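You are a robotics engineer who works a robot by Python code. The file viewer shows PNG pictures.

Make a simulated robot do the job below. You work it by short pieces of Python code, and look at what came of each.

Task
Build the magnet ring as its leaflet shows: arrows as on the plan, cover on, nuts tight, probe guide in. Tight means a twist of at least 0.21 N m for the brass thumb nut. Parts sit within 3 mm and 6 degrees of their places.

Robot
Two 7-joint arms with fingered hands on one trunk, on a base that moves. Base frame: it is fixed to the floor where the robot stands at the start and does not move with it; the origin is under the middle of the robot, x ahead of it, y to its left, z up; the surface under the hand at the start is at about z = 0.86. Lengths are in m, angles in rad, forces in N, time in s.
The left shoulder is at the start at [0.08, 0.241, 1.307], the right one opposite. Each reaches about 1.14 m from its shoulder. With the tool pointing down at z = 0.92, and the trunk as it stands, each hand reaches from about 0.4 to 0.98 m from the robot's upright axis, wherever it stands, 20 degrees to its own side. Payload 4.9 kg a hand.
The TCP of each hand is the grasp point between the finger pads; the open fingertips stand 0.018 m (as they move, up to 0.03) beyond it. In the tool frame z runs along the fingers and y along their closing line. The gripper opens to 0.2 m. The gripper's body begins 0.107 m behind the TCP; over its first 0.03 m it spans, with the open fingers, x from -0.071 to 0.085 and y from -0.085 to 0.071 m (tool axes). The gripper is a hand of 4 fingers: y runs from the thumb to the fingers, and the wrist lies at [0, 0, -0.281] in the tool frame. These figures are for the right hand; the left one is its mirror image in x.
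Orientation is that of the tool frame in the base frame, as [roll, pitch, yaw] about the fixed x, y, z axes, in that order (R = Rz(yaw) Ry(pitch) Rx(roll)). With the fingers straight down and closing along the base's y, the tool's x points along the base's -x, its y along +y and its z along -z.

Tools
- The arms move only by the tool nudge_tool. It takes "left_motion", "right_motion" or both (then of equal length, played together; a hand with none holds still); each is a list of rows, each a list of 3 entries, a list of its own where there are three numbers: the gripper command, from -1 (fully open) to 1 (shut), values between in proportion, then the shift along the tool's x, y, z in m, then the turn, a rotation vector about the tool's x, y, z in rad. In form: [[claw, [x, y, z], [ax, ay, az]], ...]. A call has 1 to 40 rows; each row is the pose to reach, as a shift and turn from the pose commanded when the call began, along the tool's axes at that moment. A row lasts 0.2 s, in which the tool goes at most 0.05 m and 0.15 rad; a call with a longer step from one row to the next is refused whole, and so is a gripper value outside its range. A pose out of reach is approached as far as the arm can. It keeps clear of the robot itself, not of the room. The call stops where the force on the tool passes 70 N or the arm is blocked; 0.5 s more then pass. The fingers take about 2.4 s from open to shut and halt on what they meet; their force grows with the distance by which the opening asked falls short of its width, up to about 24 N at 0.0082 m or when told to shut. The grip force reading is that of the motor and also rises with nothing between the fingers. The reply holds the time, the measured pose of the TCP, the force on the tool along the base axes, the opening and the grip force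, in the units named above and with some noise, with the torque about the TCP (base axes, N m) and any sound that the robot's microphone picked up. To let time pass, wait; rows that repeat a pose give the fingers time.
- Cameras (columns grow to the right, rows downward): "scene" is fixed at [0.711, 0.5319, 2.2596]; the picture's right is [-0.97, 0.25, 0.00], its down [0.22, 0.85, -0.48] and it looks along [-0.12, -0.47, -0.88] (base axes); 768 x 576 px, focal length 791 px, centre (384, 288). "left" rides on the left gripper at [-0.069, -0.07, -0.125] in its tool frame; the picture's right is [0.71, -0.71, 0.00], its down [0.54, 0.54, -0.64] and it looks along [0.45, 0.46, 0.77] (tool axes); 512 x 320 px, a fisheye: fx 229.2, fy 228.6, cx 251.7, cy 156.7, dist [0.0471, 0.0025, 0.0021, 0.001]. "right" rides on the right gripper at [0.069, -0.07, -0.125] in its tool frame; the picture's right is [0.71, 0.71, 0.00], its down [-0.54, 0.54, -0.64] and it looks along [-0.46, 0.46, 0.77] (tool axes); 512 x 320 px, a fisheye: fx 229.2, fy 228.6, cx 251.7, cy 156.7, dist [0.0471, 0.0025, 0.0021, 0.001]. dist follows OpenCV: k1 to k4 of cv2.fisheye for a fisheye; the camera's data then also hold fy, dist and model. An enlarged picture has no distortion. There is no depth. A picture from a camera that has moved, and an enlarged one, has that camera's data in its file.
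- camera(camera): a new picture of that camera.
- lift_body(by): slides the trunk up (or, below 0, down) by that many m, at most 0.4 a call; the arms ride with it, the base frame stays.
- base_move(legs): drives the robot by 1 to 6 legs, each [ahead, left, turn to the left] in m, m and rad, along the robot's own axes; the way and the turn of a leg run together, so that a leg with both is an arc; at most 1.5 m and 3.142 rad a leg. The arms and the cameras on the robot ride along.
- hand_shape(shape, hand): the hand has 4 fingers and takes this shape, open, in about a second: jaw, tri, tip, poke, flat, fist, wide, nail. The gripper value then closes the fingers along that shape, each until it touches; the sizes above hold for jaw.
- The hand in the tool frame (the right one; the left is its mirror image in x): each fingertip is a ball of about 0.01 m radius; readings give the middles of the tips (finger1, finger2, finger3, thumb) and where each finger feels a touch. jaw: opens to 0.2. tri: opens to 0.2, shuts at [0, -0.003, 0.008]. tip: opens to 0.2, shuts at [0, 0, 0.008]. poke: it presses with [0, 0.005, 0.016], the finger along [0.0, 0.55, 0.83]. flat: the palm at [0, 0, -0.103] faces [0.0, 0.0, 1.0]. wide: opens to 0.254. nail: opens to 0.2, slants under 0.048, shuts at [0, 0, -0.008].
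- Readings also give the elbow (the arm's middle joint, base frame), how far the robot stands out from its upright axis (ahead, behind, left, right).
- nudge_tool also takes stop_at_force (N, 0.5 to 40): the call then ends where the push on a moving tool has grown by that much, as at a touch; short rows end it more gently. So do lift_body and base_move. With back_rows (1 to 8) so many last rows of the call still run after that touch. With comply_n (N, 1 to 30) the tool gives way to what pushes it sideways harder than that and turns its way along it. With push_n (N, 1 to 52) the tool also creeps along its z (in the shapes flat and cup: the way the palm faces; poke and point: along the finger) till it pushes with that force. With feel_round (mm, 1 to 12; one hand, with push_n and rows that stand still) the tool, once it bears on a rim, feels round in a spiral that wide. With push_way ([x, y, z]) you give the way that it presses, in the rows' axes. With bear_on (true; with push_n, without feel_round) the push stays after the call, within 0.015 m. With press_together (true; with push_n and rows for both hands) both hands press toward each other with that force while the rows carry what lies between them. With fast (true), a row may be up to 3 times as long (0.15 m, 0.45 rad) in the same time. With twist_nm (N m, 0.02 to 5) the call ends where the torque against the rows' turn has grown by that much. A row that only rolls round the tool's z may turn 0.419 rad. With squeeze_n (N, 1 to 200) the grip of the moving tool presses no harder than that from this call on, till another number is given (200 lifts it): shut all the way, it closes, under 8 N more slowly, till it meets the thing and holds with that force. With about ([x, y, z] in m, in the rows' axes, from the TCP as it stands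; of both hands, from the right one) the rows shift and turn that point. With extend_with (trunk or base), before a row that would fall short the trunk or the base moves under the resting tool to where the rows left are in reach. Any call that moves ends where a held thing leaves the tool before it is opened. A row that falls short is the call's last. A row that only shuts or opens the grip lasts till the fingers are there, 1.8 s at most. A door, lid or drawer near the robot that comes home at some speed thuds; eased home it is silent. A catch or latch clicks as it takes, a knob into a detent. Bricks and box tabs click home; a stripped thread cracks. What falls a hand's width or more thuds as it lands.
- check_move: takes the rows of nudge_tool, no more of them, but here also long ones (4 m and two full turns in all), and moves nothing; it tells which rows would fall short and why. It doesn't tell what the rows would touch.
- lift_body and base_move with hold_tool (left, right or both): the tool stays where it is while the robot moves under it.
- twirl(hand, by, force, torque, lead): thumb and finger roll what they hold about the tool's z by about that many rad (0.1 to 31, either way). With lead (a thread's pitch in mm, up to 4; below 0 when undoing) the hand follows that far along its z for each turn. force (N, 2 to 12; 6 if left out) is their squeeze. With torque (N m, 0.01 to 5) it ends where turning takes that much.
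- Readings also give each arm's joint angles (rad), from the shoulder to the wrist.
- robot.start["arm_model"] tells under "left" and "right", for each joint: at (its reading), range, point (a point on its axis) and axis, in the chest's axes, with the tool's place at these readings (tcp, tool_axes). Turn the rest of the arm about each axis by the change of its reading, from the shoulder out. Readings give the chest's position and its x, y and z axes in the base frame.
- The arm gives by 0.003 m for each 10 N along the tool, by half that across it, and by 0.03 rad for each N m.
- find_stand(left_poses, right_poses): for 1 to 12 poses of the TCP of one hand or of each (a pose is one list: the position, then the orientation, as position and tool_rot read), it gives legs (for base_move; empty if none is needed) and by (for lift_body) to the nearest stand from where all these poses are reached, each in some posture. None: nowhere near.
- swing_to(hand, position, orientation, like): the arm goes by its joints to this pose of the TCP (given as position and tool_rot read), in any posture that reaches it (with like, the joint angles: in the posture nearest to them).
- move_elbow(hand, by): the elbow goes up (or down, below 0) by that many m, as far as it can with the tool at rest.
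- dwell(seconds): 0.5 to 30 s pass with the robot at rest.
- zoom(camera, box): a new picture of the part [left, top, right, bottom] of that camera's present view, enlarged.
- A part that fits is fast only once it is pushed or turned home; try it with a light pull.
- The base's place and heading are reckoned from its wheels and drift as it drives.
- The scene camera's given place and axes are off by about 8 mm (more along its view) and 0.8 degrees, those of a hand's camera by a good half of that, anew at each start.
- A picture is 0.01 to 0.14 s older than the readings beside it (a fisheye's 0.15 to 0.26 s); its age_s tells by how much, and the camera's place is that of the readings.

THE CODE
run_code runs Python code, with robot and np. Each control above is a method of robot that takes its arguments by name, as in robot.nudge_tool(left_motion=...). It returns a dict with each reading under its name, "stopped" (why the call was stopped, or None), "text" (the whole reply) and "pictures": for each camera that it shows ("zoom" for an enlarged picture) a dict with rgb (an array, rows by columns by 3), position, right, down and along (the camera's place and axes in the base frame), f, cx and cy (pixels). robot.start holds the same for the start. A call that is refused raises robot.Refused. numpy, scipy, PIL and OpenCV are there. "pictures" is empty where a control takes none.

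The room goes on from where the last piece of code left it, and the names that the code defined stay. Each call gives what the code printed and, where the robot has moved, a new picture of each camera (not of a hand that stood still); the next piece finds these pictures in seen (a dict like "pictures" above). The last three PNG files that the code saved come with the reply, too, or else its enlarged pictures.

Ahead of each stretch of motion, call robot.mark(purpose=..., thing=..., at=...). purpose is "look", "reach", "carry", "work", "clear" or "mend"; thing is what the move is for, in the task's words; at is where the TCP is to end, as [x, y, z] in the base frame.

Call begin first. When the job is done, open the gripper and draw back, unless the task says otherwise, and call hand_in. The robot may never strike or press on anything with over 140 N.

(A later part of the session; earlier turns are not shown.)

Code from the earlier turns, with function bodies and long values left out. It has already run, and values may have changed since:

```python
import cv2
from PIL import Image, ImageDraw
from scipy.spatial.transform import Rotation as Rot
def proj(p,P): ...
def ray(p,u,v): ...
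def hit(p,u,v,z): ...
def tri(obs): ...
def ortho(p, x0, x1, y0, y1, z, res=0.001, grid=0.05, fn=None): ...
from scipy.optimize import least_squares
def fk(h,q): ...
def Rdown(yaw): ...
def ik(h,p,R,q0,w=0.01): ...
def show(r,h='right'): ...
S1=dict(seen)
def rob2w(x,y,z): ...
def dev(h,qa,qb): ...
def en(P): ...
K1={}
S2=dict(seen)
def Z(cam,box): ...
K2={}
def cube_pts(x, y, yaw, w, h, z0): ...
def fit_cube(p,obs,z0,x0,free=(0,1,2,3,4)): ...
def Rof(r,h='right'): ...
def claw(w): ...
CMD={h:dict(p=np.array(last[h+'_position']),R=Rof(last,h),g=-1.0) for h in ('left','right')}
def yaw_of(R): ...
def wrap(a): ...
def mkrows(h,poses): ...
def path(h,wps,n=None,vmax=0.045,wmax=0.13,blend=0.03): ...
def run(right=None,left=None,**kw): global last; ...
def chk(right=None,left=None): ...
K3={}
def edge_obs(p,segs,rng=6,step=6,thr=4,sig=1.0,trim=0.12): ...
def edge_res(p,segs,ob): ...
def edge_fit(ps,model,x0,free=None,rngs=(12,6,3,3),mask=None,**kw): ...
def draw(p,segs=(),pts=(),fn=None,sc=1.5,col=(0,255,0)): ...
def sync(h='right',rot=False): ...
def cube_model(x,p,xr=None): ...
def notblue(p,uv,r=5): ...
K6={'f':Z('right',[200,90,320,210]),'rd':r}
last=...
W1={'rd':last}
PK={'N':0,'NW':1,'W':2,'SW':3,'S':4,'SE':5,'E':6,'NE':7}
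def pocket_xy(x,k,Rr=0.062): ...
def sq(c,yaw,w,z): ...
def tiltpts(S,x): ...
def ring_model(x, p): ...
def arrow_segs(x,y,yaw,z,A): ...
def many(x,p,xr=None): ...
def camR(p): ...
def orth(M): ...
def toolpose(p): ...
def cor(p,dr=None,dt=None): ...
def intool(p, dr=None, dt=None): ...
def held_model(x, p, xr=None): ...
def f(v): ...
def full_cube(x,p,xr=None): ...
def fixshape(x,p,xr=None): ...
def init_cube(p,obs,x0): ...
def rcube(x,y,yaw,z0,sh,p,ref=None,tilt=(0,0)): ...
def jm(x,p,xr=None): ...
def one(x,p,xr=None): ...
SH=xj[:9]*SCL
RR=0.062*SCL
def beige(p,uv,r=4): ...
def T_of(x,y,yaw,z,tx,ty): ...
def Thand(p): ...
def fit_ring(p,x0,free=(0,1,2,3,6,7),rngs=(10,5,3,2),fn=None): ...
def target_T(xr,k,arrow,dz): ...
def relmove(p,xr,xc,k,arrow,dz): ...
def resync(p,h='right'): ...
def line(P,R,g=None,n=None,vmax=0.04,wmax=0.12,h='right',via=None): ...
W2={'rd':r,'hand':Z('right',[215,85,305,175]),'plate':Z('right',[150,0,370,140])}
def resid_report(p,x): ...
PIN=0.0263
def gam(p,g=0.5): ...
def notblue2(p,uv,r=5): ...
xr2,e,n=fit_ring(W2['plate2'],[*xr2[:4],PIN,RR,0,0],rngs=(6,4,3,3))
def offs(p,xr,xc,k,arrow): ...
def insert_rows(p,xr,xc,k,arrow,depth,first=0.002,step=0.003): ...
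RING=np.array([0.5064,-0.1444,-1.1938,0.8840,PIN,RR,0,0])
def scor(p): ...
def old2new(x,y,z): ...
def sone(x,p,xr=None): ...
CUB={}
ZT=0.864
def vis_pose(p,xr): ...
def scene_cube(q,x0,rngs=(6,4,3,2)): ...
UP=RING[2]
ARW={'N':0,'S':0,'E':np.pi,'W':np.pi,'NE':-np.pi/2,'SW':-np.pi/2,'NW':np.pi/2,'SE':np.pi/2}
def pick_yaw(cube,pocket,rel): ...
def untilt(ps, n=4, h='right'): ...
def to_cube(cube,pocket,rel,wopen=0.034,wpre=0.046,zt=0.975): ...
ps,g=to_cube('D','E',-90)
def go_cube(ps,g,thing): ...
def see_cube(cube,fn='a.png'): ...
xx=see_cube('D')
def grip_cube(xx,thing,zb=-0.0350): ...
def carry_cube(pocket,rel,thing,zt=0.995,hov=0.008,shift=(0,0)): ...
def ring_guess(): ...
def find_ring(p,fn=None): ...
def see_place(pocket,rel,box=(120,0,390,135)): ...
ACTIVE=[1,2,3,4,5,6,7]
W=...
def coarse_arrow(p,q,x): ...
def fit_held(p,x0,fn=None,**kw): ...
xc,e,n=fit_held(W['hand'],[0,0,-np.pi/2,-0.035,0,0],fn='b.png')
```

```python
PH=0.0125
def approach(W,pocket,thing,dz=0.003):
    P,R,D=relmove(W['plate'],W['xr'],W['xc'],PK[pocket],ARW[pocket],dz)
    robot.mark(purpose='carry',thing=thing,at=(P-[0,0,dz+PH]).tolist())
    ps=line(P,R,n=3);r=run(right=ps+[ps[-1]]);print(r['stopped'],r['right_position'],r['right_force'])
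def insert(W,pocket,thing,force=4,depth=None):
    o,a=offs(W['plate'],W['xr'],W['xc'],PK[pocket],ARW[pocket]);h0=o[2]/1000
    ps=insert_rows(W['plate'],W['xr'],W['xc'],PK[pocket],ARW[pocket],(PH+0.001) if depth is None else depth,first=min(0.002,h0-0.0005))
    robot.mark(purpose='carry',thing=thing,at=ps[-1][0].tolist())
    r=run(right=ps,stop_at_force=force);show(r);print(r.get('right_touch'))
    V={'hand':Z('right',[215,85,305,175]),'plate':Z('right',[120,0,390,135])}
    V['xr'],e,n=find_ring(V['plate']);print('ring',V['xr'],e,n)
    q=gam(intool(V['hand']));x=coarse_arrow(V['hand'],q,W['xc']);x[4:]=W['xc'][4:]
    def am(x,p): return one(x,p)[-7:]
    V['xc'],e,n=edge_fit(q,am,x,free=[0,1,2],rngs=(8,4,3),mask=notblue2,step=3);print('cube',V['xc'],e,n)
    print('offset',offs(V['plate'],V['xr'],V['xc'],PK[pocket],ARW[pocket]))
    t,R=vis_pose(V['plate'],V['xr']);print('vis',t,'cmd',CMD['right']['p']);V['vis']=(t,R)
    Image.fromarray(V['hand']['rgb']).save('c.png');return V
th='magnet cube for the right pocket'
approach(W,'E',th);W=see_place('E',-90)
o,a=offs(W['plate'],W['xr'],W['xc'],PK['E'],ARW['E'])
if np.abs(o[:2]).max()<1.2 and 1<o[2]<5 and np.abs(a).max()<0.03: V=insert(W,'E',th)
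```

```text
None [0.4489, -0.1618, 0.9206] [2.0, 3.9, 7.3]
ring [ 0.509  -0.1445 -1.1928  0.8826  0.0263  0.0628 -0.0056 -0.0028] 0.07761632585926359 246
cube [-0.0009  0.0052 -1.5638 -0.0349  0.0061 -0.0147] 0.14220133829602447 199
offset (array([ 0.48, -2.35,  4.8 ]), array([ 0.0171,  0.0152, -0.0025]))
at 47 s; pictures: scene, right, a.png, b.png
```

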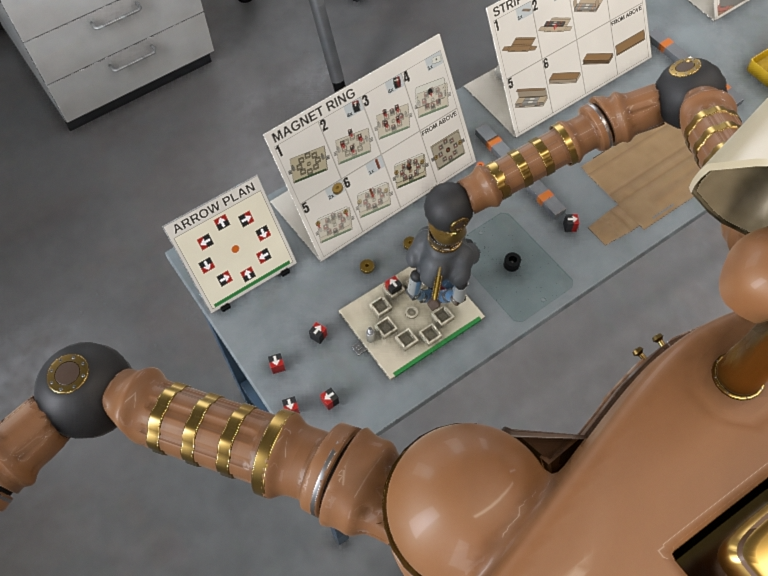

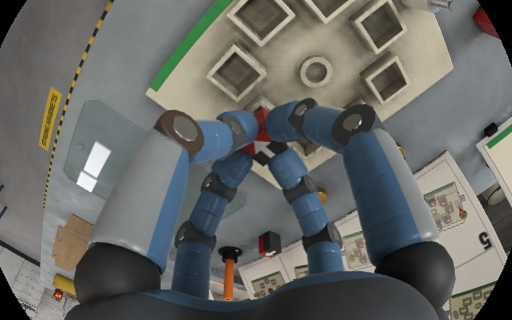

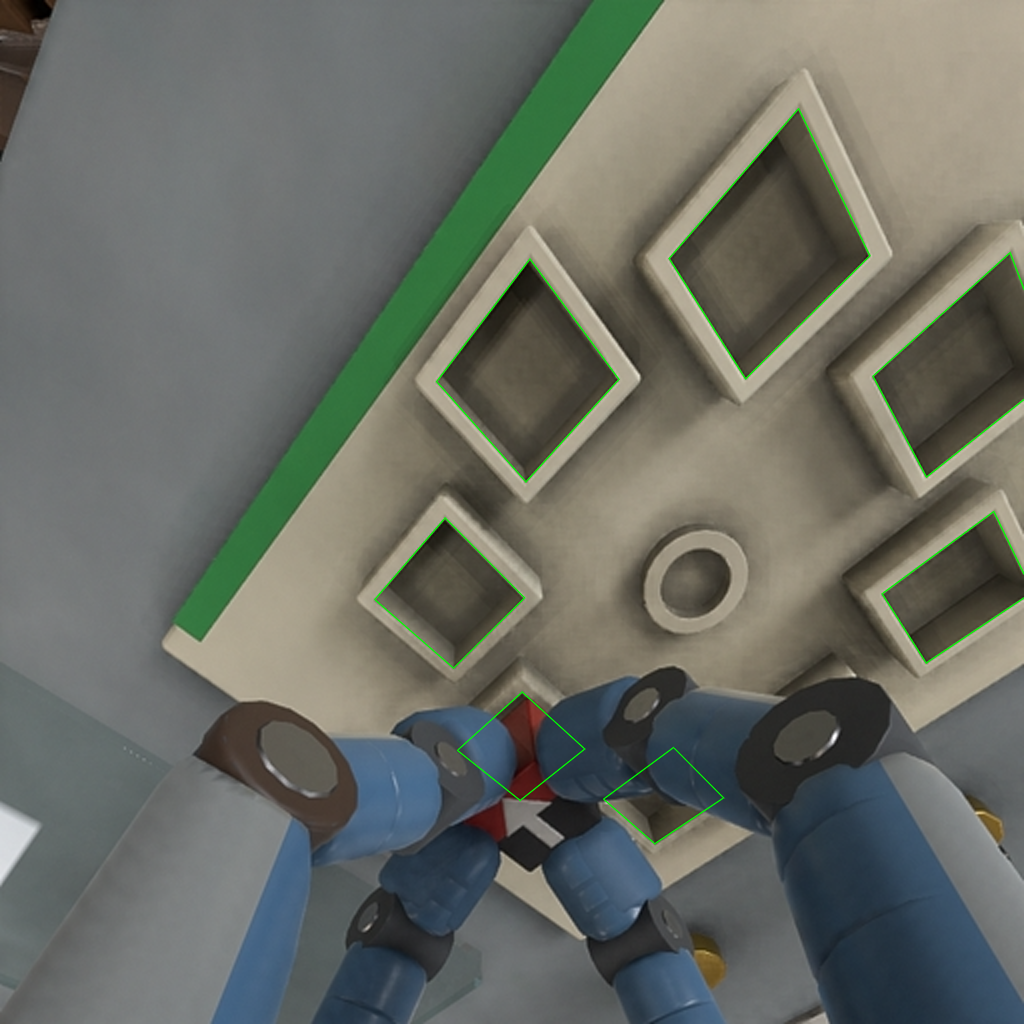

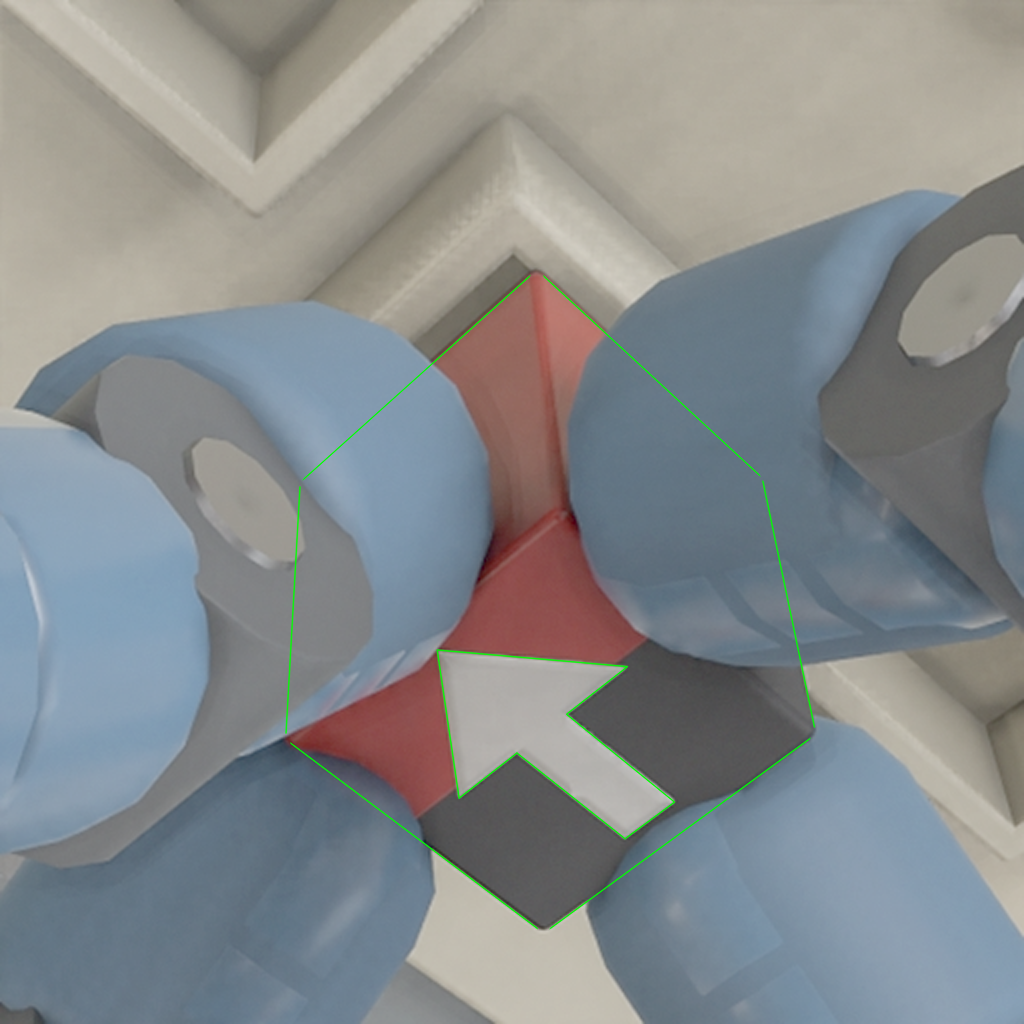

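```python
print(last.get('right_touch'),last['right_fingertips'],last['right_moment'])
def ringcam(p,xr):
    # the picture's camera re-expressed so that the ring it sees lies at RING
    T=T_of(*RING[:4],0,0)@np.linalg.inv(T_of(*xr[:4],*xr[6:8]));q=cor(p);q['position']=T[:3,:3]@q['position']+T[:3,3]
    q['right'],q['down'],q['along']=(T[:3,:3]@camR(q)).T;return q
def pnp_ring(p,cs,rngs=(5,3,2)):
    # any camera: from rough pocket centres to a camera in the RING frame
    def f(v): return np.concatenate([proj(p,np.r_[pocket_xy(v,PK[k],RR),v[3]])[0]-uv for k,uv in cs.items()])
    s=least_squares(f,RING[:4],x_scale=0.01)
    x,e,n=edge_fit(p,ring_model,[*s.x,PIN,RR,0,0],free=[0,1,2,3,6,7],rngs=rngs,mask=beige,step=4);print(x,e,n)
    T=T_of(*RING[:4],0,0)@np.linalg.inv(T_of(*x[:4],*x[6:8]));q=dict(p);q['position']=T[:3,:3]@p['position']+T[:3,3]
    q['right'],q['down'],q['along']=(T[:3,:3]@orth(camR(p))).T;return q
ACTIVE=list(range(8))
QL=pnp_ring(K3['l_plate'],{'SW':(165,206),'S':(112,263),'SE':(125,316),'NW':(322,220),'N':(324,277),'NE':(269,326),'W':(254,189)})
QR=pnp_ring(K1['r_plate'],{'SE':(276,209),'S':(342,237),'SW':(350,302),'W':(304,361),'NW':(231,386),'N':(168,364),'NE':(151,307)})
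QS=scor(K2['s_plate']);QW=ringcam(W2['plate2'],xr2)
def pl(P): 
    E=np.linalg.inv(T_of(*RING[:4],0,0))@np.r_[P,1];return (np.array([-E[1],E[0],E[2]])*1000).round(1)  # east,north,up from rim
for nm,o in {'W stud top':[(QS,184.5,348.5),(QL,304,175),(QR,354,428),(QW,490,39)],'E stud top':[(QS,552,116.5),(QL,185,424),(QR,173,229)],
 'plate NW':[(QS,48,271),(QL,455,106),(QR,228,469)],'plate SW':[(QS,277,570),(QL,106,73),(QR,463,313)],'plate SE':[(QS,692,294),(QL,29,363),(QR,277,64)]}.items():
    X,e=tri(o);print(nm,X,pl(X),np.round(e,4))
print('W tab',pl(tri([(QS,135,433),(QL,293,63)])[0]),'plate bottom',pl(tri([(QS,279,576),(QL,109,61)])[0]))
ACTIVE=[1,2,3,4,5,6,7]
Image.fromarray(QL['rgb']).resize((1024,1024),Image.BICUBIC).save('a.png')
```

```text
[[0.0137, -0.0004, 0.0047], [0.002, 0.0173, 0.0074], [-0.0232, 0.0012, 0.0028], [-0.0002, -0.0083, 0.0063]] [[0.0214, -0.0004, 0.0058], [0.001, 0.024, 0.0068], [-0.0187, -0.0007, 0.0046], [0.0006, -0.0152, 0.0075]] [-0.15, 0.23, -0.08]
[ 0.513  -0.1403 -1.1866  0.8744  0.0263  0.0628  0.0002 -0.007 ] 0.12029812612493024 305
[ 0.5128 -0.1338 -1.1994  0.8757  0.0263  0.0628  0.003   0.0057] 0.03828079000128215 230
W stud top [ 0.5997 -0.1073  0.9198] [-100.4   -0.2   35.8] [0.0001 0.0001 0.0006 0.0007]
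E stud top [ 0.4134 -0.1815  0.9181] [100.1   0.3  34.1] [0.0003 0.0002 0.0003]
plate NW [ 0.6466 -0.185   0.8687] [-115.4   89.3  -15.3] [0.0008 0.001  0.0006]
plate SW [ 0.5796 -0.0178  0.8689] [-114.6  -90.8  -15.1] [0.0008 0.0013 0.0008]
plate SE [ 0.3674 -0.1015  0.8698] [113.4 -91.  -14.2] [0.0017 0.0014 0.0009]
W tab [-128.5    0.2  -18. ] plate bottom [-113.3  -88.8  -27.8]
at 47 s; pictures: a.png
```

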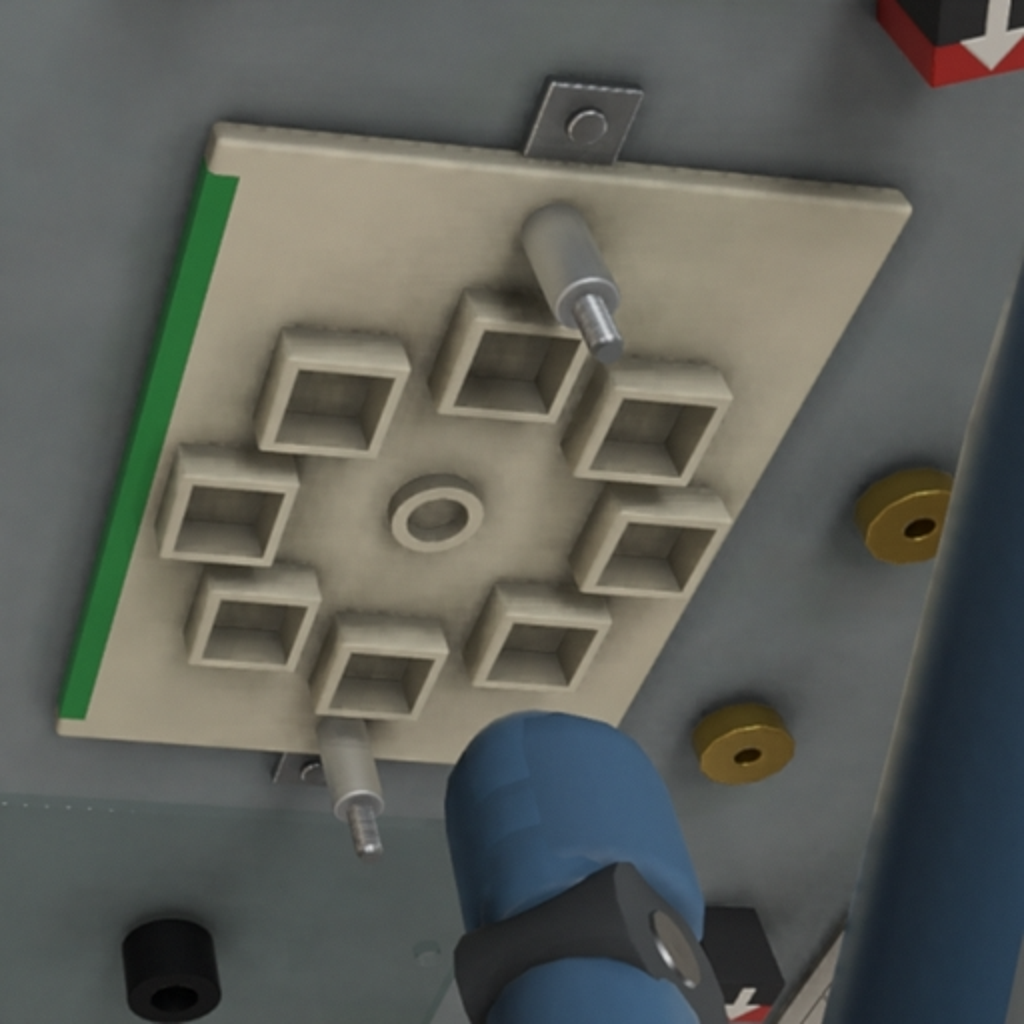

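```python
def carry_cube(pocket,rel,thing,zt=0.995,hov=0.008,off=(0,0),dyaw=None,pre=(0,0)):
    c=CMD['right'];p0=c['p'].copy();p0[:2]+=pre;y0=yaw_of(c['R']);y=UP+np.radians(rel);dy=wrap(y-y0) if dyaw is None else dyaw
    shift=-(Rot.from_euler('z',y).as_matrix()[:2,:2]@np.array(off))
    g=np.r_[pocket_xy(RING,PK[pocket],RR)+shift,RING[3]+hov+0.035]
    ps=untilt(path('right',[(np.r_[p0[:2],zt-0.025],None,None),(np.r_[p0[:2]*0.8+g[:2]*0.2,zt],y0+0.2*dy,None),(np.r_[p0[:2]*0.15+g[:2]*0.85,zt],y0+0.85*dy,None),(np.r_[g[:2],zt-0.02],y,None),(g,None,None)],blend=0.015,vmax=0.04,wmax=0.145),n=6)
    ps.append(ps[-1])
    robot.mark(purpose='carry',thing=thing,at=(g-[0,0,hov+0.013]).tolist())
    r=run(right=ps);show(r);return r
th='magnet cube for the near (bottom) pocket'
EAST=np.array([np.sin(UP),-np.cos(UP)]);NORTH=np.array([np.cos(UP),np.sin(UP)])
print(np.degrees(yaw_of(CMD['right']['R'])-UP),CMD['right']['p'])
carry_cube('S',90,th,off=(-0.001,0.0048),dyaw=UP+np.pi/2-yaw_of(CMD['right']['R']),pre=-EAST*0.004)
W=see_place('S',90)
```

```text
-90.53661207335584 [ 0.4466 -0.1639  0.9182]
t 53.6 stopped None
  position [0.4886, -0.0899, 0.927]
  tool_rot [-3.14, -0.009, -2.77]
  force [-0.4, 0.6, -1.2]
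  moment [0.03, -0.05, -0.01]
  width 0.023
  grip_force 12.1
  fingertips [[0.0201, -0.0003, 0.005], [0.001, 0.024, 0.0068], [-0.0189, -0.0002, 0.0048], [0.0006, -0.0152, 0.0075]]
  joint angles [0.403, 1.557, -2.182, 2.042, 1.243, -1.051, -1.417]
ring [ 0.5068 -0.1441 -1.1933  0.8827  0.0263  0.0628  0.0027 -0.002 ] 0.07790149920365012 181
cube [-0.0008  0.0051 -1.5538 -0.0349  0.0065 -0.0055] 0.17622568708146186 199
offset (array([-0.13, -0.06,  7.98]), array([-0.0065,  0.0033,  0.0101]))
at 54 s; pictures: scene, right, a.png, b.png
```

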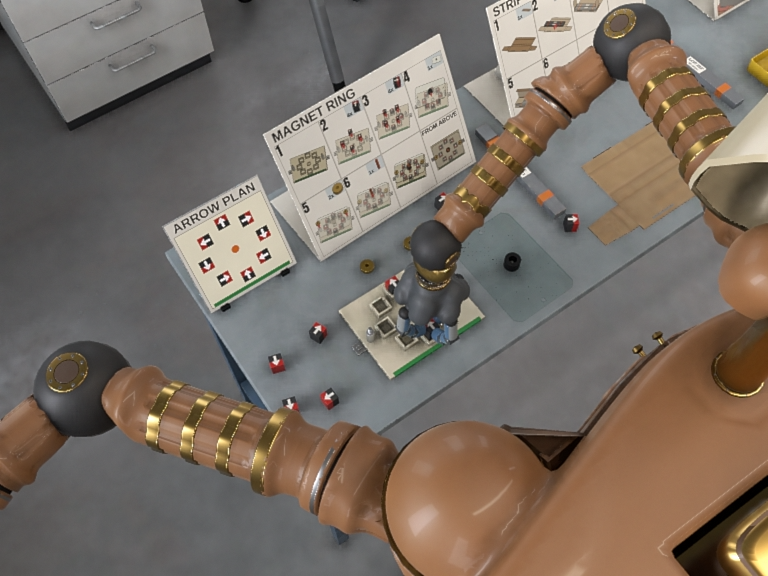

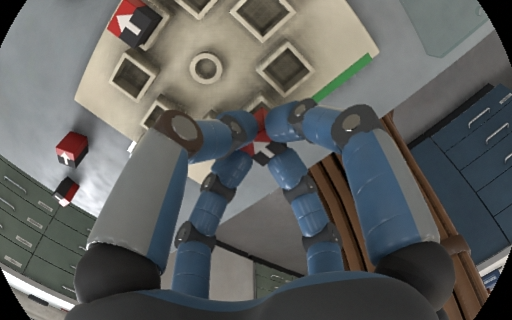

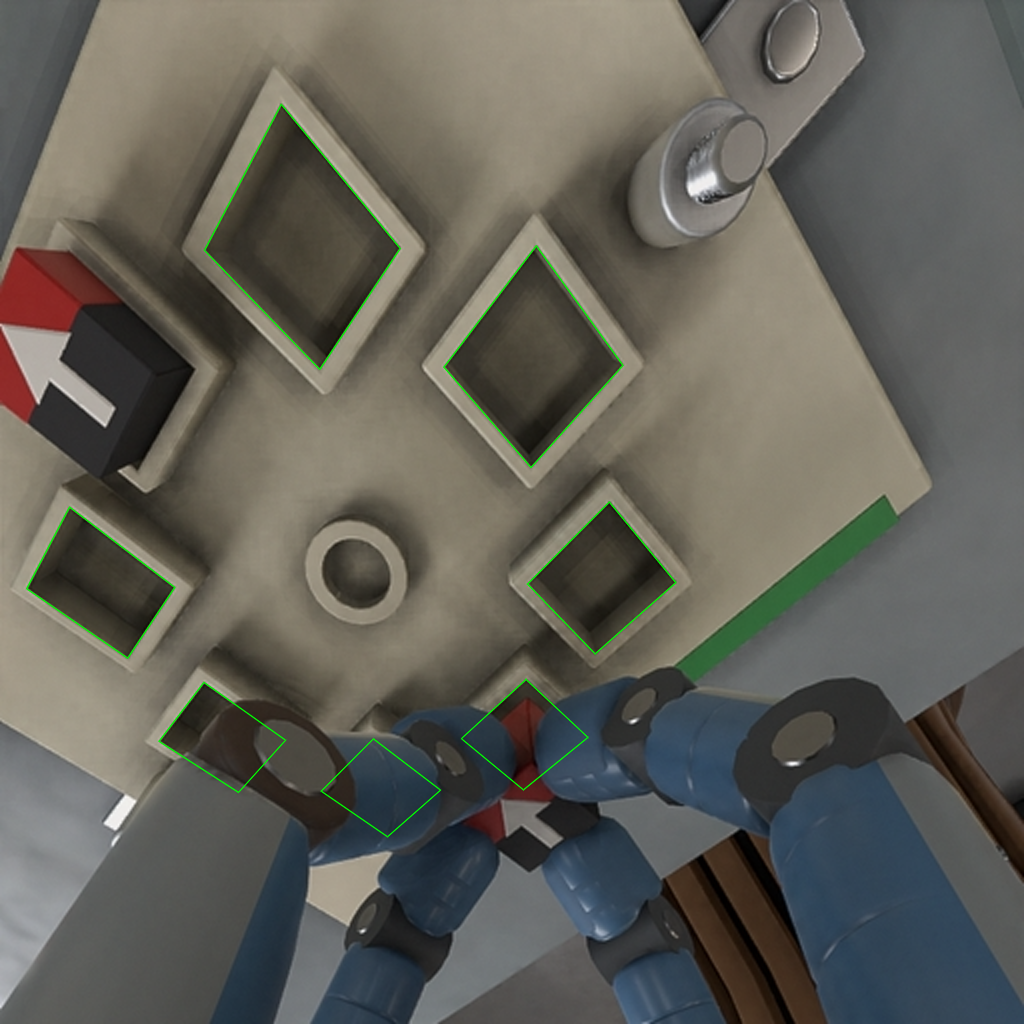

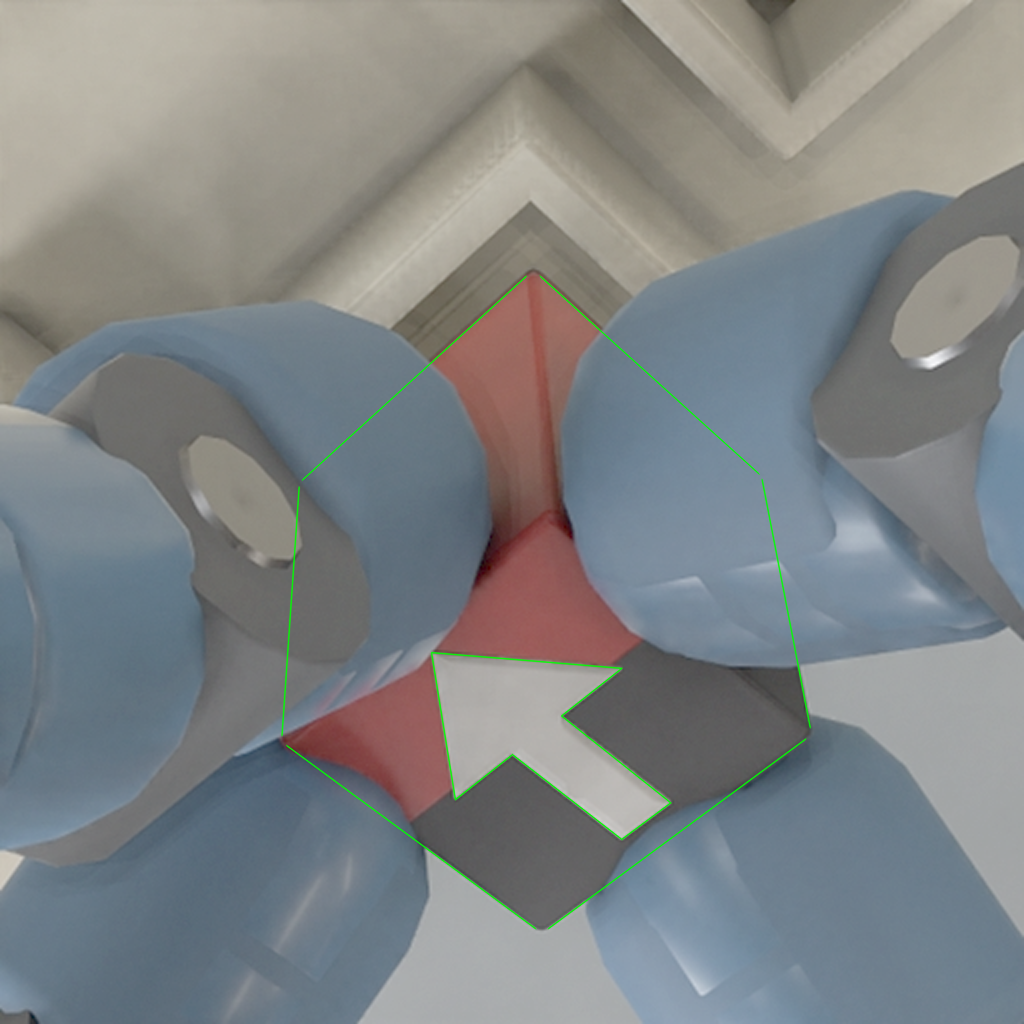

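```python
def seat(pocket,W=None,p=None,xr=None,fn=None,z=-0.014):
    """pose of the cube in a pocket, from its arrow and top edges"""
    q=ringcam(p,xr);c=pocket_xy(RING,PK[pocket],RR)
    x0=np.array([c[0],c[1],UP+ARW[pocket],RING[3]+z,0,0]);q=gam(q)
    def am(x,p): return one(x,p)[-7:]
    x,e,n=edge_fit(q,am,x0,free=[0,1,2,3],rngs=(14,8,4,3),step=3)
    d=x[:2]-c
    if fn: draw(q,am(x,q),fn=fn)
    print(pocket,'east,north mm',(np.array([d@EAST,d@NORTH])*1000).round(1),'bottom below rim',round((RING[3]-x[3])*1000,1),'yaw deg',round(np.degrees(wrap(x[2]-x0[2])),1),round(e,2),n);return x
pN=Z('right',[95,0,175,60]);seat('N',p=pN,xr=W['xr'],fn='a.png')
PH=0.014
V=insert(W,'S',th)
```

```text
N east,north mm [1.3 0. ] bottom below rim 11.8 yaw deg 0.1 0.07 171
t 55.7 stopped stopped in row 7 (right hand): the force on the tool changed by as much as was asked; the commanded pose now lies on the row's line, as far along as the tool got
  position [0.4879, -0.0923, 0.9061]
  tool_rot [-3.136, 0.001, -2.783]
  force [-2.2, 1.4, 0.1]
  moment [0.0, 0.01, 0.03]
  width 0.0231
  grip_force 11.8
  fingertips [[0.02, -0.0007, 0.0048], [0.001, 0.024, 0.0068], [-0.0188, -0.0019, 0.0048], [0.0006, -0.0152, 0.0075]]
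  joint angles [0.407, 1.52, -2.204, 2.018, 1.201, -1.033, -1.41]
[[0.0132, 0.0005, 0.0049], [0.0008, 0.0173, 0.0061], [-0.0124, -0.0009, 0.005], [0.0001, -0.0085, 0.0074]]
ring [ 0.5059 -0.1433 -1.1939  0.8842  0.0263  0.0628  0.002  -0.0018] 0.07096527093854985 202
cube [-0.0007  0.0051 -1.5555 -0.0349  0.0065 -0.0055] 0.16269713088946078 125
offset (array([  1.14,   0.47, -12.89]), array([ 0.0045, -0.0032, -0.0016]))
vis [ 0.4865 -0.0911  0.9061] cmd [ 0.4879 -0.0923  0.9061]
at 56 s; pictures: scene, right, a.png, c.png
```

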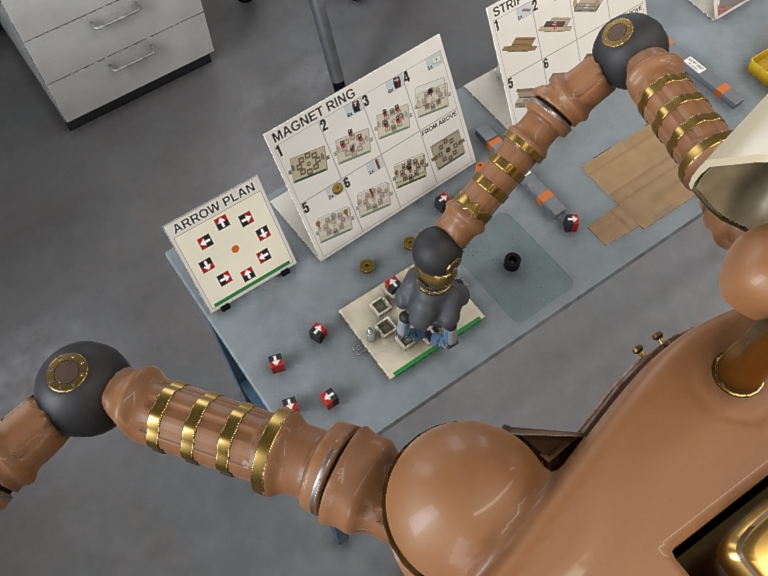

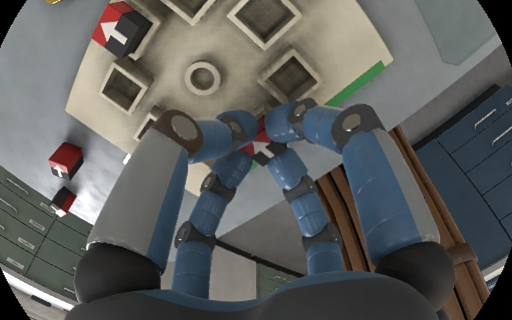

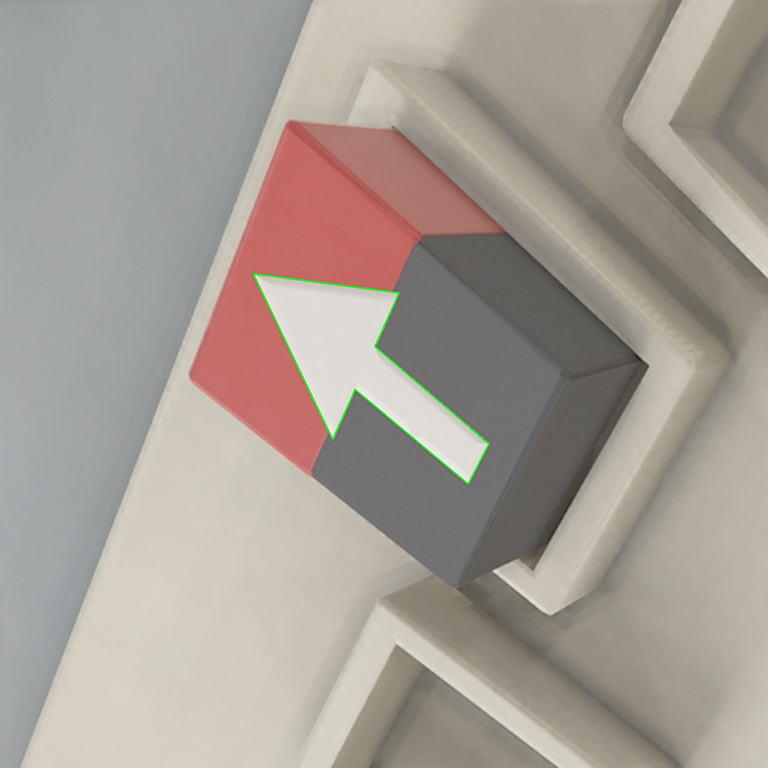

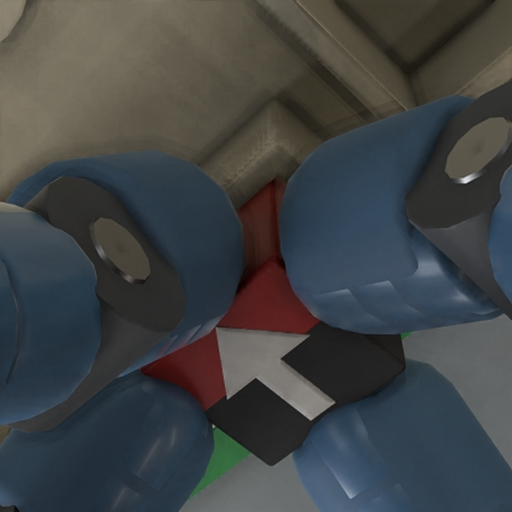

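```python
CMD['right']['p'],CMD['right']['R']=V['vis']
c=CMD['right'];p0=c['p'].copy()
first=[(p0,c['R'],claw(0.040))];c['g']=claw(0.040)
ps=untilt(path('right',[(np.r_[p0[:2],0.975],None,claw(0.05))],vmax=0.03))
robot.mark(purpose='clear',thing='magnet cube in the near pocket',at=ps[-1][0].tolist())
r=run(right=first+ps);show(r)
J0={'f':Z('right',[90,60,420,300]),'rd':r}
robot.mark(purpose='reach',thing='magnet cube for the left pocket',at=[*CUB['B'][:2],0.899])
r=robot.hand_shape(shape='tip',hand='right');last=r;CMD['right']['g']=-1.0;show(r)
```

```text
t 58.0 stopped None
  position [0.4894, -0.0929, 0.9771]
  tool_rot [3.139, 0.001, -2.782]
  force [0.6, 0.1, 0.8]
  moment [-0.03, -0.01, 0.0]
  width 0.0501
  grip_force 0.0
  fingertips [[0.0346, -0.0004, 0.0079], [0.0, 0.0347, 0.008], [-0.035, 0.0003, 0.0077], [0.0004, -0.035, 0.0084]]
  joint angles [0.435, 1.625, -2.108, 2.101, 1.328, -1.082, -1.431]
t 58.9 stopped None
  position [0.4893, -0.0928, 0.9768]
  tool_rot [3.137, -0.001, -2.782]
  force [-0.3, -0.1, 0.1]
  moment [-0.01, 0.0, -0.04]
  width 0.1913
  grip_force 0.0
  fingertips [[0.1421, -0.0004, -0.0103], [-0.0003, 0.1081, 0.0093], [-0.1415, -0.0004, -0.0101], [-0.0007, -0.1081, 0.0089]]
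  joint angles [0.435, 1.625, -2.108, 2.1, 1.328, -1.082, -1.431]
at 59 s; pictures: scene, right, 110_zoom.png
```

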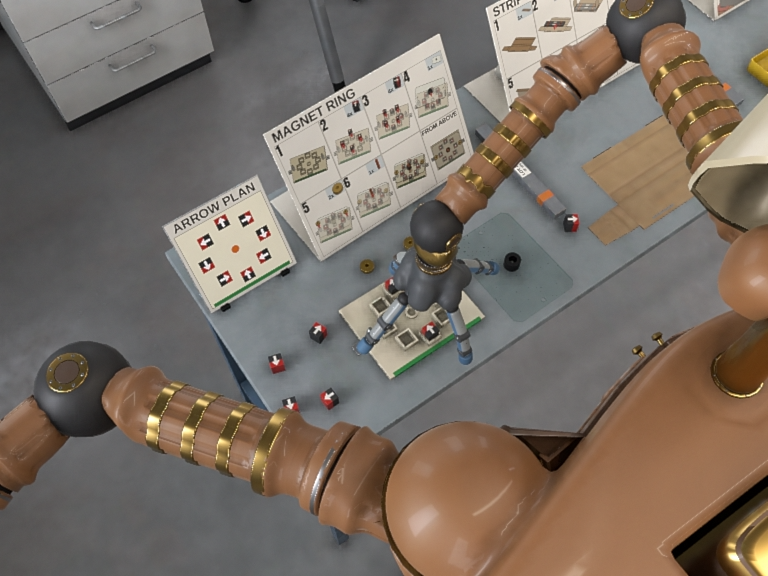

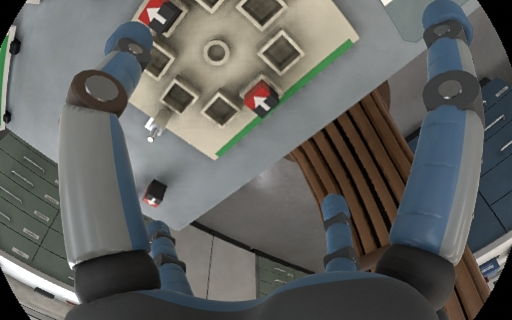

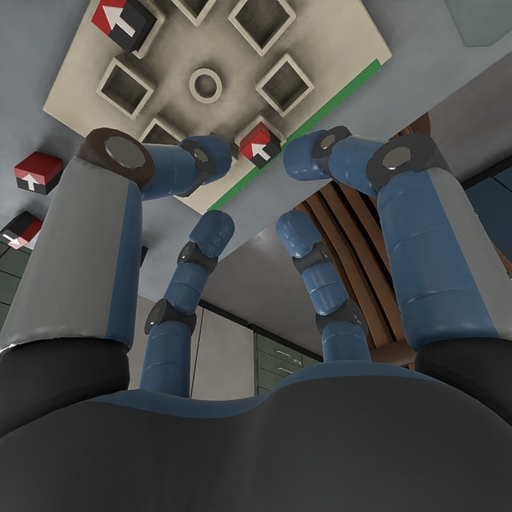

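```python
def T_plate(): return T_of(*RING[:4],0,0)
def en2w(e,n,z): return np.r_[RING[:2]+EAST*e+NORTH*n,z]
def w2en(P): d=np.asarray(P)[:2]-RING[:2];return np.array([d@EAST,d@NORTH,P[2]]).round(4)
QN=scor(K2['s_nuts']);QC=scor(K2['s_cover']);QG=scor(K2['s_G'])
# cameras of the S1 stand share the plate's pose
def likeQR(p):
    Ra=orth(camR(K1['r_plate']));T=camR(QR)@Ra.T;q=dict(p);q['position']=QR['position'];q['right'],q['down'],q['along']=(T@orth(camR(p))).T;return q
QFG=likeQR(K1['r_FG']);QCV=likeQR(K1['r_cover']);QF1=likeQR(S1['right']);QS2=scor(S2['scene'])
for nm,o in {'probe top':[(QN,617,46),(QFG,95,215)],'probe screw':[(QN,569,173),(QFG,128,176)],'F tip':[(QN,461,189),(QFG,185,260)],'nutE':[(QN,293,403),(QFG,355,321)],'nutW':[(QN,93,508),(QFG,439,409)],
 'knob':[(QC,373,259),(QCV,241,309)],'holeN':[(QC,219,133),(QCV,135,402)],'holeS':[(QC,520,455),(QCV,357,173)],
 'leaf BR':[(QS2,476,163),(QF1,205,91)],'leaf BL':[(QS2,320,260),(QF1,298,161)],'leaf TL':[(QS2,263,132),(QF1,278,241)],'leaf TR':[(QS2,440,34),(QF1,151,179)],
 'plan BR':[(QS2,296,262),(QF1,301,173)],'plan BL':[(QS2,211,313),(QF1,329,189)],'plan TL':[(QS2,163,225),(QF1,316,242)],
 'bar end':[(QG,337,202),(QCV,42,173)]}.items():
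    X,e=tri(o);print(nm,w2en(X),np.round(e,4))
for k,x in CUB.items(): print(k,w2en(np.r_[x[:2],x[3]]),round(np.degrees(wrap(x[2]-UP)),1))
print('leaflet base',[w2en(hit(QN,u,v,ZT)) for u,v in ((597,31),(0,416))])
q=intool(W1['hand']);d=ray(q,462,135);print('f1 distal disc',q['position']+d*(-0.012-q['position'][1])/d[1])
q=intool(K6['f']);d=ray(q,403,102);print(q['position']+d*(-0.012-q['position'][1])/d[1])
q=intool(W1['full']);d=ray(q,343,127);print('f1 middle disc',q['position']+d*(-0.013-q['position'][1])/d[1])
d=ray(q,175,123);print('thumb middle disc',q['position']+d*(-0.013-q['position'][0])/d[0])
q=intool(W1['hand']);d=ray(q,90,194);print('thumb distal disc',q['position']+d*(-0.012-q['position'][0])/d[0])
Z('left',[240,235,330,305]);Z('scene',[345,215,505,375]);
```

```text
probe top [0.2993 0.1673 0.9496] [0.0001 0.0001]
probe screw [0.2809 0.1677 0.8649] [0. 0.]
F tip [0.2211 0.1765 0.8906] [0.0001 0.0001]
nutE [0.0942 0.1345 0.8747] [0.0002 0.0002]
nutW [-0.0119  0.1415  0.8751] [0.0002 0.0002]
knob [ 0.238  -0.0261  0.8873] [0. 0.]
holeN [0.2363 0.0733 0.8616] [0.0005 0.0005]
holeS [ 0.2397 -0.1274  0.8617] [0.0003 0.0003]
leaf BR [0.3385 0.2215 0.8704] [0.0007 0.0007]
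leaf BL [-0.0808  0.2146  0.8615] [0.0013 0.0013]
leaf TL [-0.0888  0.3551  1.1345] [0.0064 0.0064]
leaf TR [0.3412 0.38   1.1232] [0.0013 0.0013]
plan BR [-0.1271  0.2366  0.8731] [0.0017 0.0017]
plan BL [-0.3278  0.2356  0.8488] [0.0094 0.0094]
plan TL [-0.3281  0.3459  1.0541] [0.0005 0.0005]
bar end [ 0.3915 -0.0009  0.9153] [0.0061 0.0061]
B [-0.2804  0.0586  0.864 ] 162.8
A [-0.3047 -0.0321  0.864 ] 162.7
D [-0.1969 -0.1062  0.864 ] -108.5
C [-0.2361 -0.0613  0.864 ] 91.7
E [-0.1794  0.0672  0.864 ] -68.3
F [0.208  0.1729 0.864 ] -85.9
G [ 0.3987 -0.0268  0.864 ] -122.2
leaflet base [array([0.3446, 0.2267, 0.864 ]), array([-0.0156,  0.2124,  0.864 ])]
f1 distal disc [-0.0412 -0.012   0.0149]
[-0.0408 -0.012   0.0137]
f1 middle disc [-0.0596 -0.013   0.0495]
thumb middle disc [-0.013  -0.0622  0.0497]
thumb distal disc [-0.012  -0.0346  0.0183]
at 59 s; pictures: 113_zoom.png, 114_zoom.png
```

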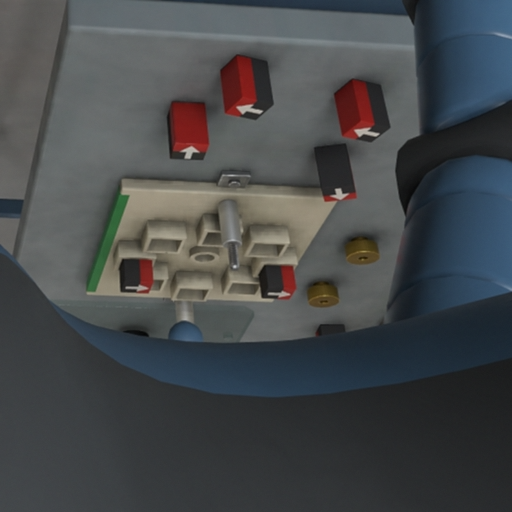

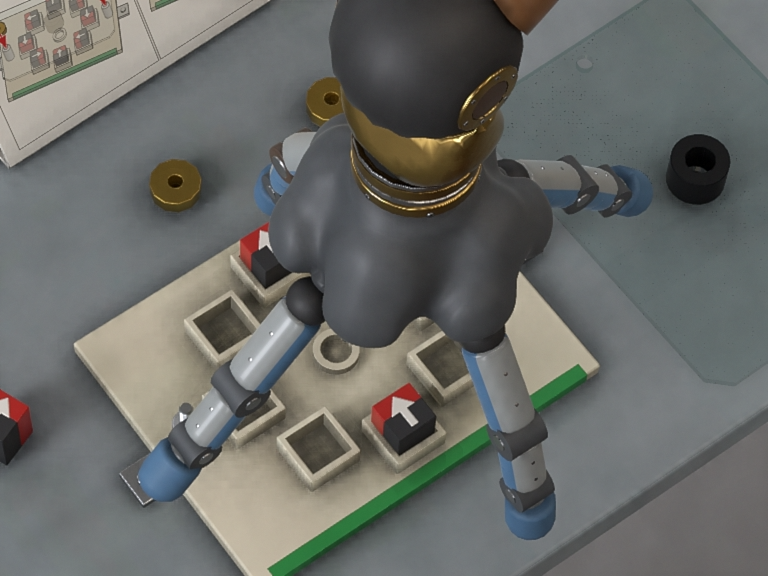

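```python
def finger_pts(w,side=True):
    t=w/2+0.009;e=t-0.020;out=[]
    ch={'thumb':[(0,-t,-0.008),(0,-0.035-e*0.9,0.018),(0,-0.062-e*0.55,0.05),(0,-0.057,0.125)],'f2':[(0,t,-0.008),(0,0.041+e*0.9,0.014),(0,0.060+e*0.55,0.05),(0,0.057,0.125)]}
    for s,nm in ((1,'f3'),(-1,'f1')):
        ch[nm]=[(s*0.146,0,0.012),(s*0.105,0,0.068),(s*0.057,0,0.125)] if side else [(s*t,0,-0.008),(s*(0.041+e*0.9),0,0.014),(s*(0.06+e*0.55),0,0.05),(s*0.057,0,0.125)]
    return {k:np.concatenate([np.linspace(a,b,25) for a,b in zip(v[:-1],v[1:])]) for k,v in ch.items()}
def sd_box(P,c,yaw,half):
    q=np.abs((P-c)@Rot.from_euler('z',yaw).as_matrix())-half;return np.linalg.norm(np.maximum(q,0),axis=1)+np.minimum(q.max(1),0)
def sd_cyl(P,c,r,ztop):
    a=np.hypot(*(P[:,:2]-c[:2]).T)-r;b=P[:,2]-ztop;return np.hypot(np.maximum(a,0),np.maximum(b,0))+np.minimum(np.maximum(a,b),0)
bar=[w2en(hit(QG,u,v,z)) for u,v,z in ((266,267,0.862),(330,233,0.862))];print('bar foot',bar,[w2en(hit(QG,271,237,z)) for z in (0.88,0.885)])
LOOSE=set('ABCEFG');PLACED={'N','S'};PROBE=True
def clear(P,R,w,skip=(),side=True,placed=None,n=4):
    Rh=R@Rdown(0).T;res=[]
    for fn,F in finger_pts(w,side).items():
        X=F@Rh.T+P;E=np.c_[(X[:,:2]-RING[:2])@EAST,(X[:,:2]-RING[:2])@NORTH,X[:,2]];d={}
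        for k in LOOSE-set(skip): d['cube'+k]=sd_box(X,np.r_[CUB[k][:2],ZT+0.016],CUB[k][2],[0.0125,0.0125,0.016])
        for k in (PLACED if placed is None else placed): d[k]=sd_box(X,np.r_[pocket_xy(RING,PK[k],RR),RING[3]+0.003],UP,[0.0125,0.0125,0.016])
        for s in (-1,1): d['stud%d'%s]=np.minimum(sd_cyl(E,np.array([s*0.1002,0]),0.003,RING[3]+0.035),sd_cyl(E,np.array([s*0.1002,0]),0.0075,RING[3]+0.02))
        if PROBE: d['probe']=sd_cyl(E,np.array([0.2993,0.1673]),0.0075,0.953)
        d['knob']=sd_cyl(E,np.array([0.238,-0.026]),0.015,0.891)
        d['bar']=sd_box(E,np.array([bar[0][0]+0.015,bar[0][1]+0.15,0.864]),0,[0.016,0.15,0.021])
        d['leaflet']=np.hypot((0.215+0.03*E[:,0]+0.566*(E[:,2]-0.864)-E[:,1])*0.87,np.maximum(np.abs(E[:,0]-0.129)-0.215,0))*np.sign(0.215+0.03*E[:,0]+0.566*(E[:,2]-0.864)-E[:,1]+1e3*(np.abs(E[:,0]-0.129)>0.215))
        d['plan']=np.hypot((0.232+0.53*(E[:,2]-0.864)-E[:,1])*0.88,np.maximum(np.abs(E[:,0]+0.228)-0.105,0))
        d['table']=E[:,2]-ZT+0.0025
        res+=[(round(float(v.min()-0.0125)*1000,1),fn,k) for k,v in d.items()]
    return sorted(res)[:n]
def plan_check(cube,pocket,rel,placed):
    y=pick_yaw(cube,pocket,rel)
    print(cube,pocket,rel,'pick rel',round(np.degrees(wrap(y-UP))),clear(np.r_[CUB[cube][:2],ZT+0.0345],Rdown(y),0.042,skip=[cube]))
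    print('     place',clear(np.r_[pocket_xy(RING,PK[pocket],RR),RING[3]+0.0215],Rdown(UP+np.radians(rel)),0.034,placed=placed))
plan_check('B','W',102,['N','S'])
for rel in (-102,-78): plan_check('G','E',rel,['N','S','W'])
ax=['N','S','E','W']
for a in (('C','NW',-14),('C','NW',104),('A','SE',104),('A','SE',166),('A','SE',-76),('E','SW',14),('E','SW',76),('F','NE',-104),('F','NE',-108),('F','SW',-106),('F','NW',104),('F','SE',104)): plan_check(*a,ax)
```

```text
bar foot [array([0.3863, 0.0082, 0.862 ]), array([0.4147, 0.0059, 0.862 ])] [array([0.3857, 0.0096, 0.88  ]), array([0.3828, 0.0076, 0.885 ])]
B W 102 pick rel 85 [(16.5, 'f2', 'table'), (16.5, 'thumb', 'table'), (22.0, 'f1', 'cubeE'), (23.9, 'f2', 'cubeA')]
     place [(19.5, 'f1', 'stud1'), (20.8, 'thumb', 'stud-1'), (21.0, 'f3', 'cubeC'), (23.5, 'f2', 'table')]
G E -102 pick rel -44 [(4.6, 'f2', 'bar'), (16.5, 'f2', 'table'), (16.5, 'thumb', 'table'), (36.5, 'f1', 'table')]
     place [(11.0, 'f1', 'W'), (19.3, 'f3', 'knob'), (19.5, 'f1', 'stud-1'), (20.8, 'f2', 'stud1')]
G E -78 pick rel -20 [(16.5, 'f2', 'table'), (16.5, 'thumb', 'table'), (16.7, 'f2', 'bar'), (28.4, 'f3', 'bar')]
     place [(11.0, 'f1', 'W'), (19.5, 'f1', 'stud-1'), (20.8, 'thumb', 'stud1'), (23.5, 'f2', 'table')]
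C NW -14 pick rel -12 [(6.1, 'f3', 'cubeE'), (7.4, 'f2', 'cubeA'), (16.5, 'f2', 'table'), (16.5, 'thumb', 'table')]
     place [(1.0, 'thumb', 'N'), (23.5, 'f2', 'table'), (23.5, 'thumb', 'table'), (25.7, 'f2', 'W')]
C NW 104 pick rel 106 [(3.7, 'f1', 'stud-1'), (16.5, 'f2', 'table'), (16.5, 'thumb', 'table'), (31.1, 'thumb', 'cubeA')]
     place [(1.0, 'f2', 'W'), (23.5, 'f2', 'table'), (23.5, 'thumb', 'table'), (25.7, 'thumb', 'N')]
A SE 104 pick rel 177 [(8.6, 'f2', 'cubeC'), (16.5, 'f2', 'table'), (16.5, 'thumb', 'table'), (28.6, 'f1', 'cubeB')]
     place [(1.0, 'thumb', 'E'), (23.5, 'f2', 'table'), (23.5, 'thumb', 'table'), (25.7, 'f2', 'S')]
A SE 166 pick rel -121 [(16.5, 'f2', 'table'), (16.5, 'thumb', 'table'), (24.5, 'f2', 'cubeB'), (36.5, 'f1', 'table')]
     place [(1.0, 'thumb', 'S'), (23.5, 'f2', 'table'), (23.5, 'thumb', 'table'), (25.7, 'f2', 'E')]
A SE -76 pick rel -3 [(12.5, 'thumb', 'cubeC'), (16.5, 'f2', 'table'), (16.5, 'thumb', 'table'), (28.6, 'f3', 'cubeB')]
     place [(1.0, 'f2', 'E'), (23.5, 'f2', 'table'), (23.5, 'thumb', 'table'), (25.7, 'thumb', 'S')]
E SW 14 pick rel 36 [(16.5, 'f2', 'table'), (16.5, 'thumb', 'table'), (25.1, 'f1', 'stud-1'), (36.5, 'f1', 'table')]
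     place [(1.0, 'thumb', 'S'), (23.5, 'f2', 'table'), (23.5, 'thumb', 'table'), (25.7, 'f2', 'W')]
E SW 76 pick rel 98 [(13.7, 'f1', 'N'), (16.5, 'f2', 'table'), (16.5, 'thumb', 'table'), (18.8, 'f3', 'cubeB')]
     place [(1.0, 'thumb', 'W'), (23.5, 'f2', 'table'), (23.5, 'thumb', 'table'), (25.7, 'f2', 'S')]
F NE -104 pick rel -100 [(3.1, 'f3', 'probe'), (10.8, 'f2', 'leaflet'), (16.5, 'f2', 'table'), (16.5, 'thumb', 'table')]
     place [(1.0, 'thumb', 'E'), (23.5, 'f2', 'table'), (23.5, 'thumb', 'table'), (25.7, 'f2', 'N')]
F NE -108 pick rel -104 [(6.9, 'f3', 'probe'), (11.6, 'f2', 'leaflet'), (16.5, 'f2', 'table'), (16.5, 'thumb', 'table')]
     place [(3.0, 'thumb', 'E'), (23.5, 'f2', 'table'), (23.5, 'thumb', 'table'), (26.4, 'thumb', 'N')]
F SW -106 pick rel -102 [(4.8, 'f3', 'probe'), (11.2, 'f2', 'leaflet'), (16.5, 'f2', 'table'), (16.5, 'thumb', 'table')]
     place [(2.0, 'f2', 'W'), (23.5, 'f2', 'table'), (23.5, 'thumb', 'table'), (26.6, 'thumb', 'S')]
F NW 104 pick rel -72 [(11.7, 'f2', 'leaflet'), (16.5, 'f2', 'table'), (16.5, 'thumb', 'table'), (16.8, 'f3', 'leaflet')]
     place [(1.0, 'f2', 'W'), (23.5, 'f2', 'table'), (23.5, 'thumb', 'table'), (25.7, 'thumb', 'N')]
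F SE 104 pick rel -72 [(11.7, 'f2', 'leaflet'), (16.5, 'f2', 'table'), (16.5, 'thumb', 'table'), (16.8, 'f3', 'leaflet')]
     place [(1.0, 'thumb', 'E'), (23.5, 'f2', 'table'), (23.5, 'thumb', 'table'), (25.7, 'f2', 'S')]
at 59 s; pictures: none, as the robot has not moved
```

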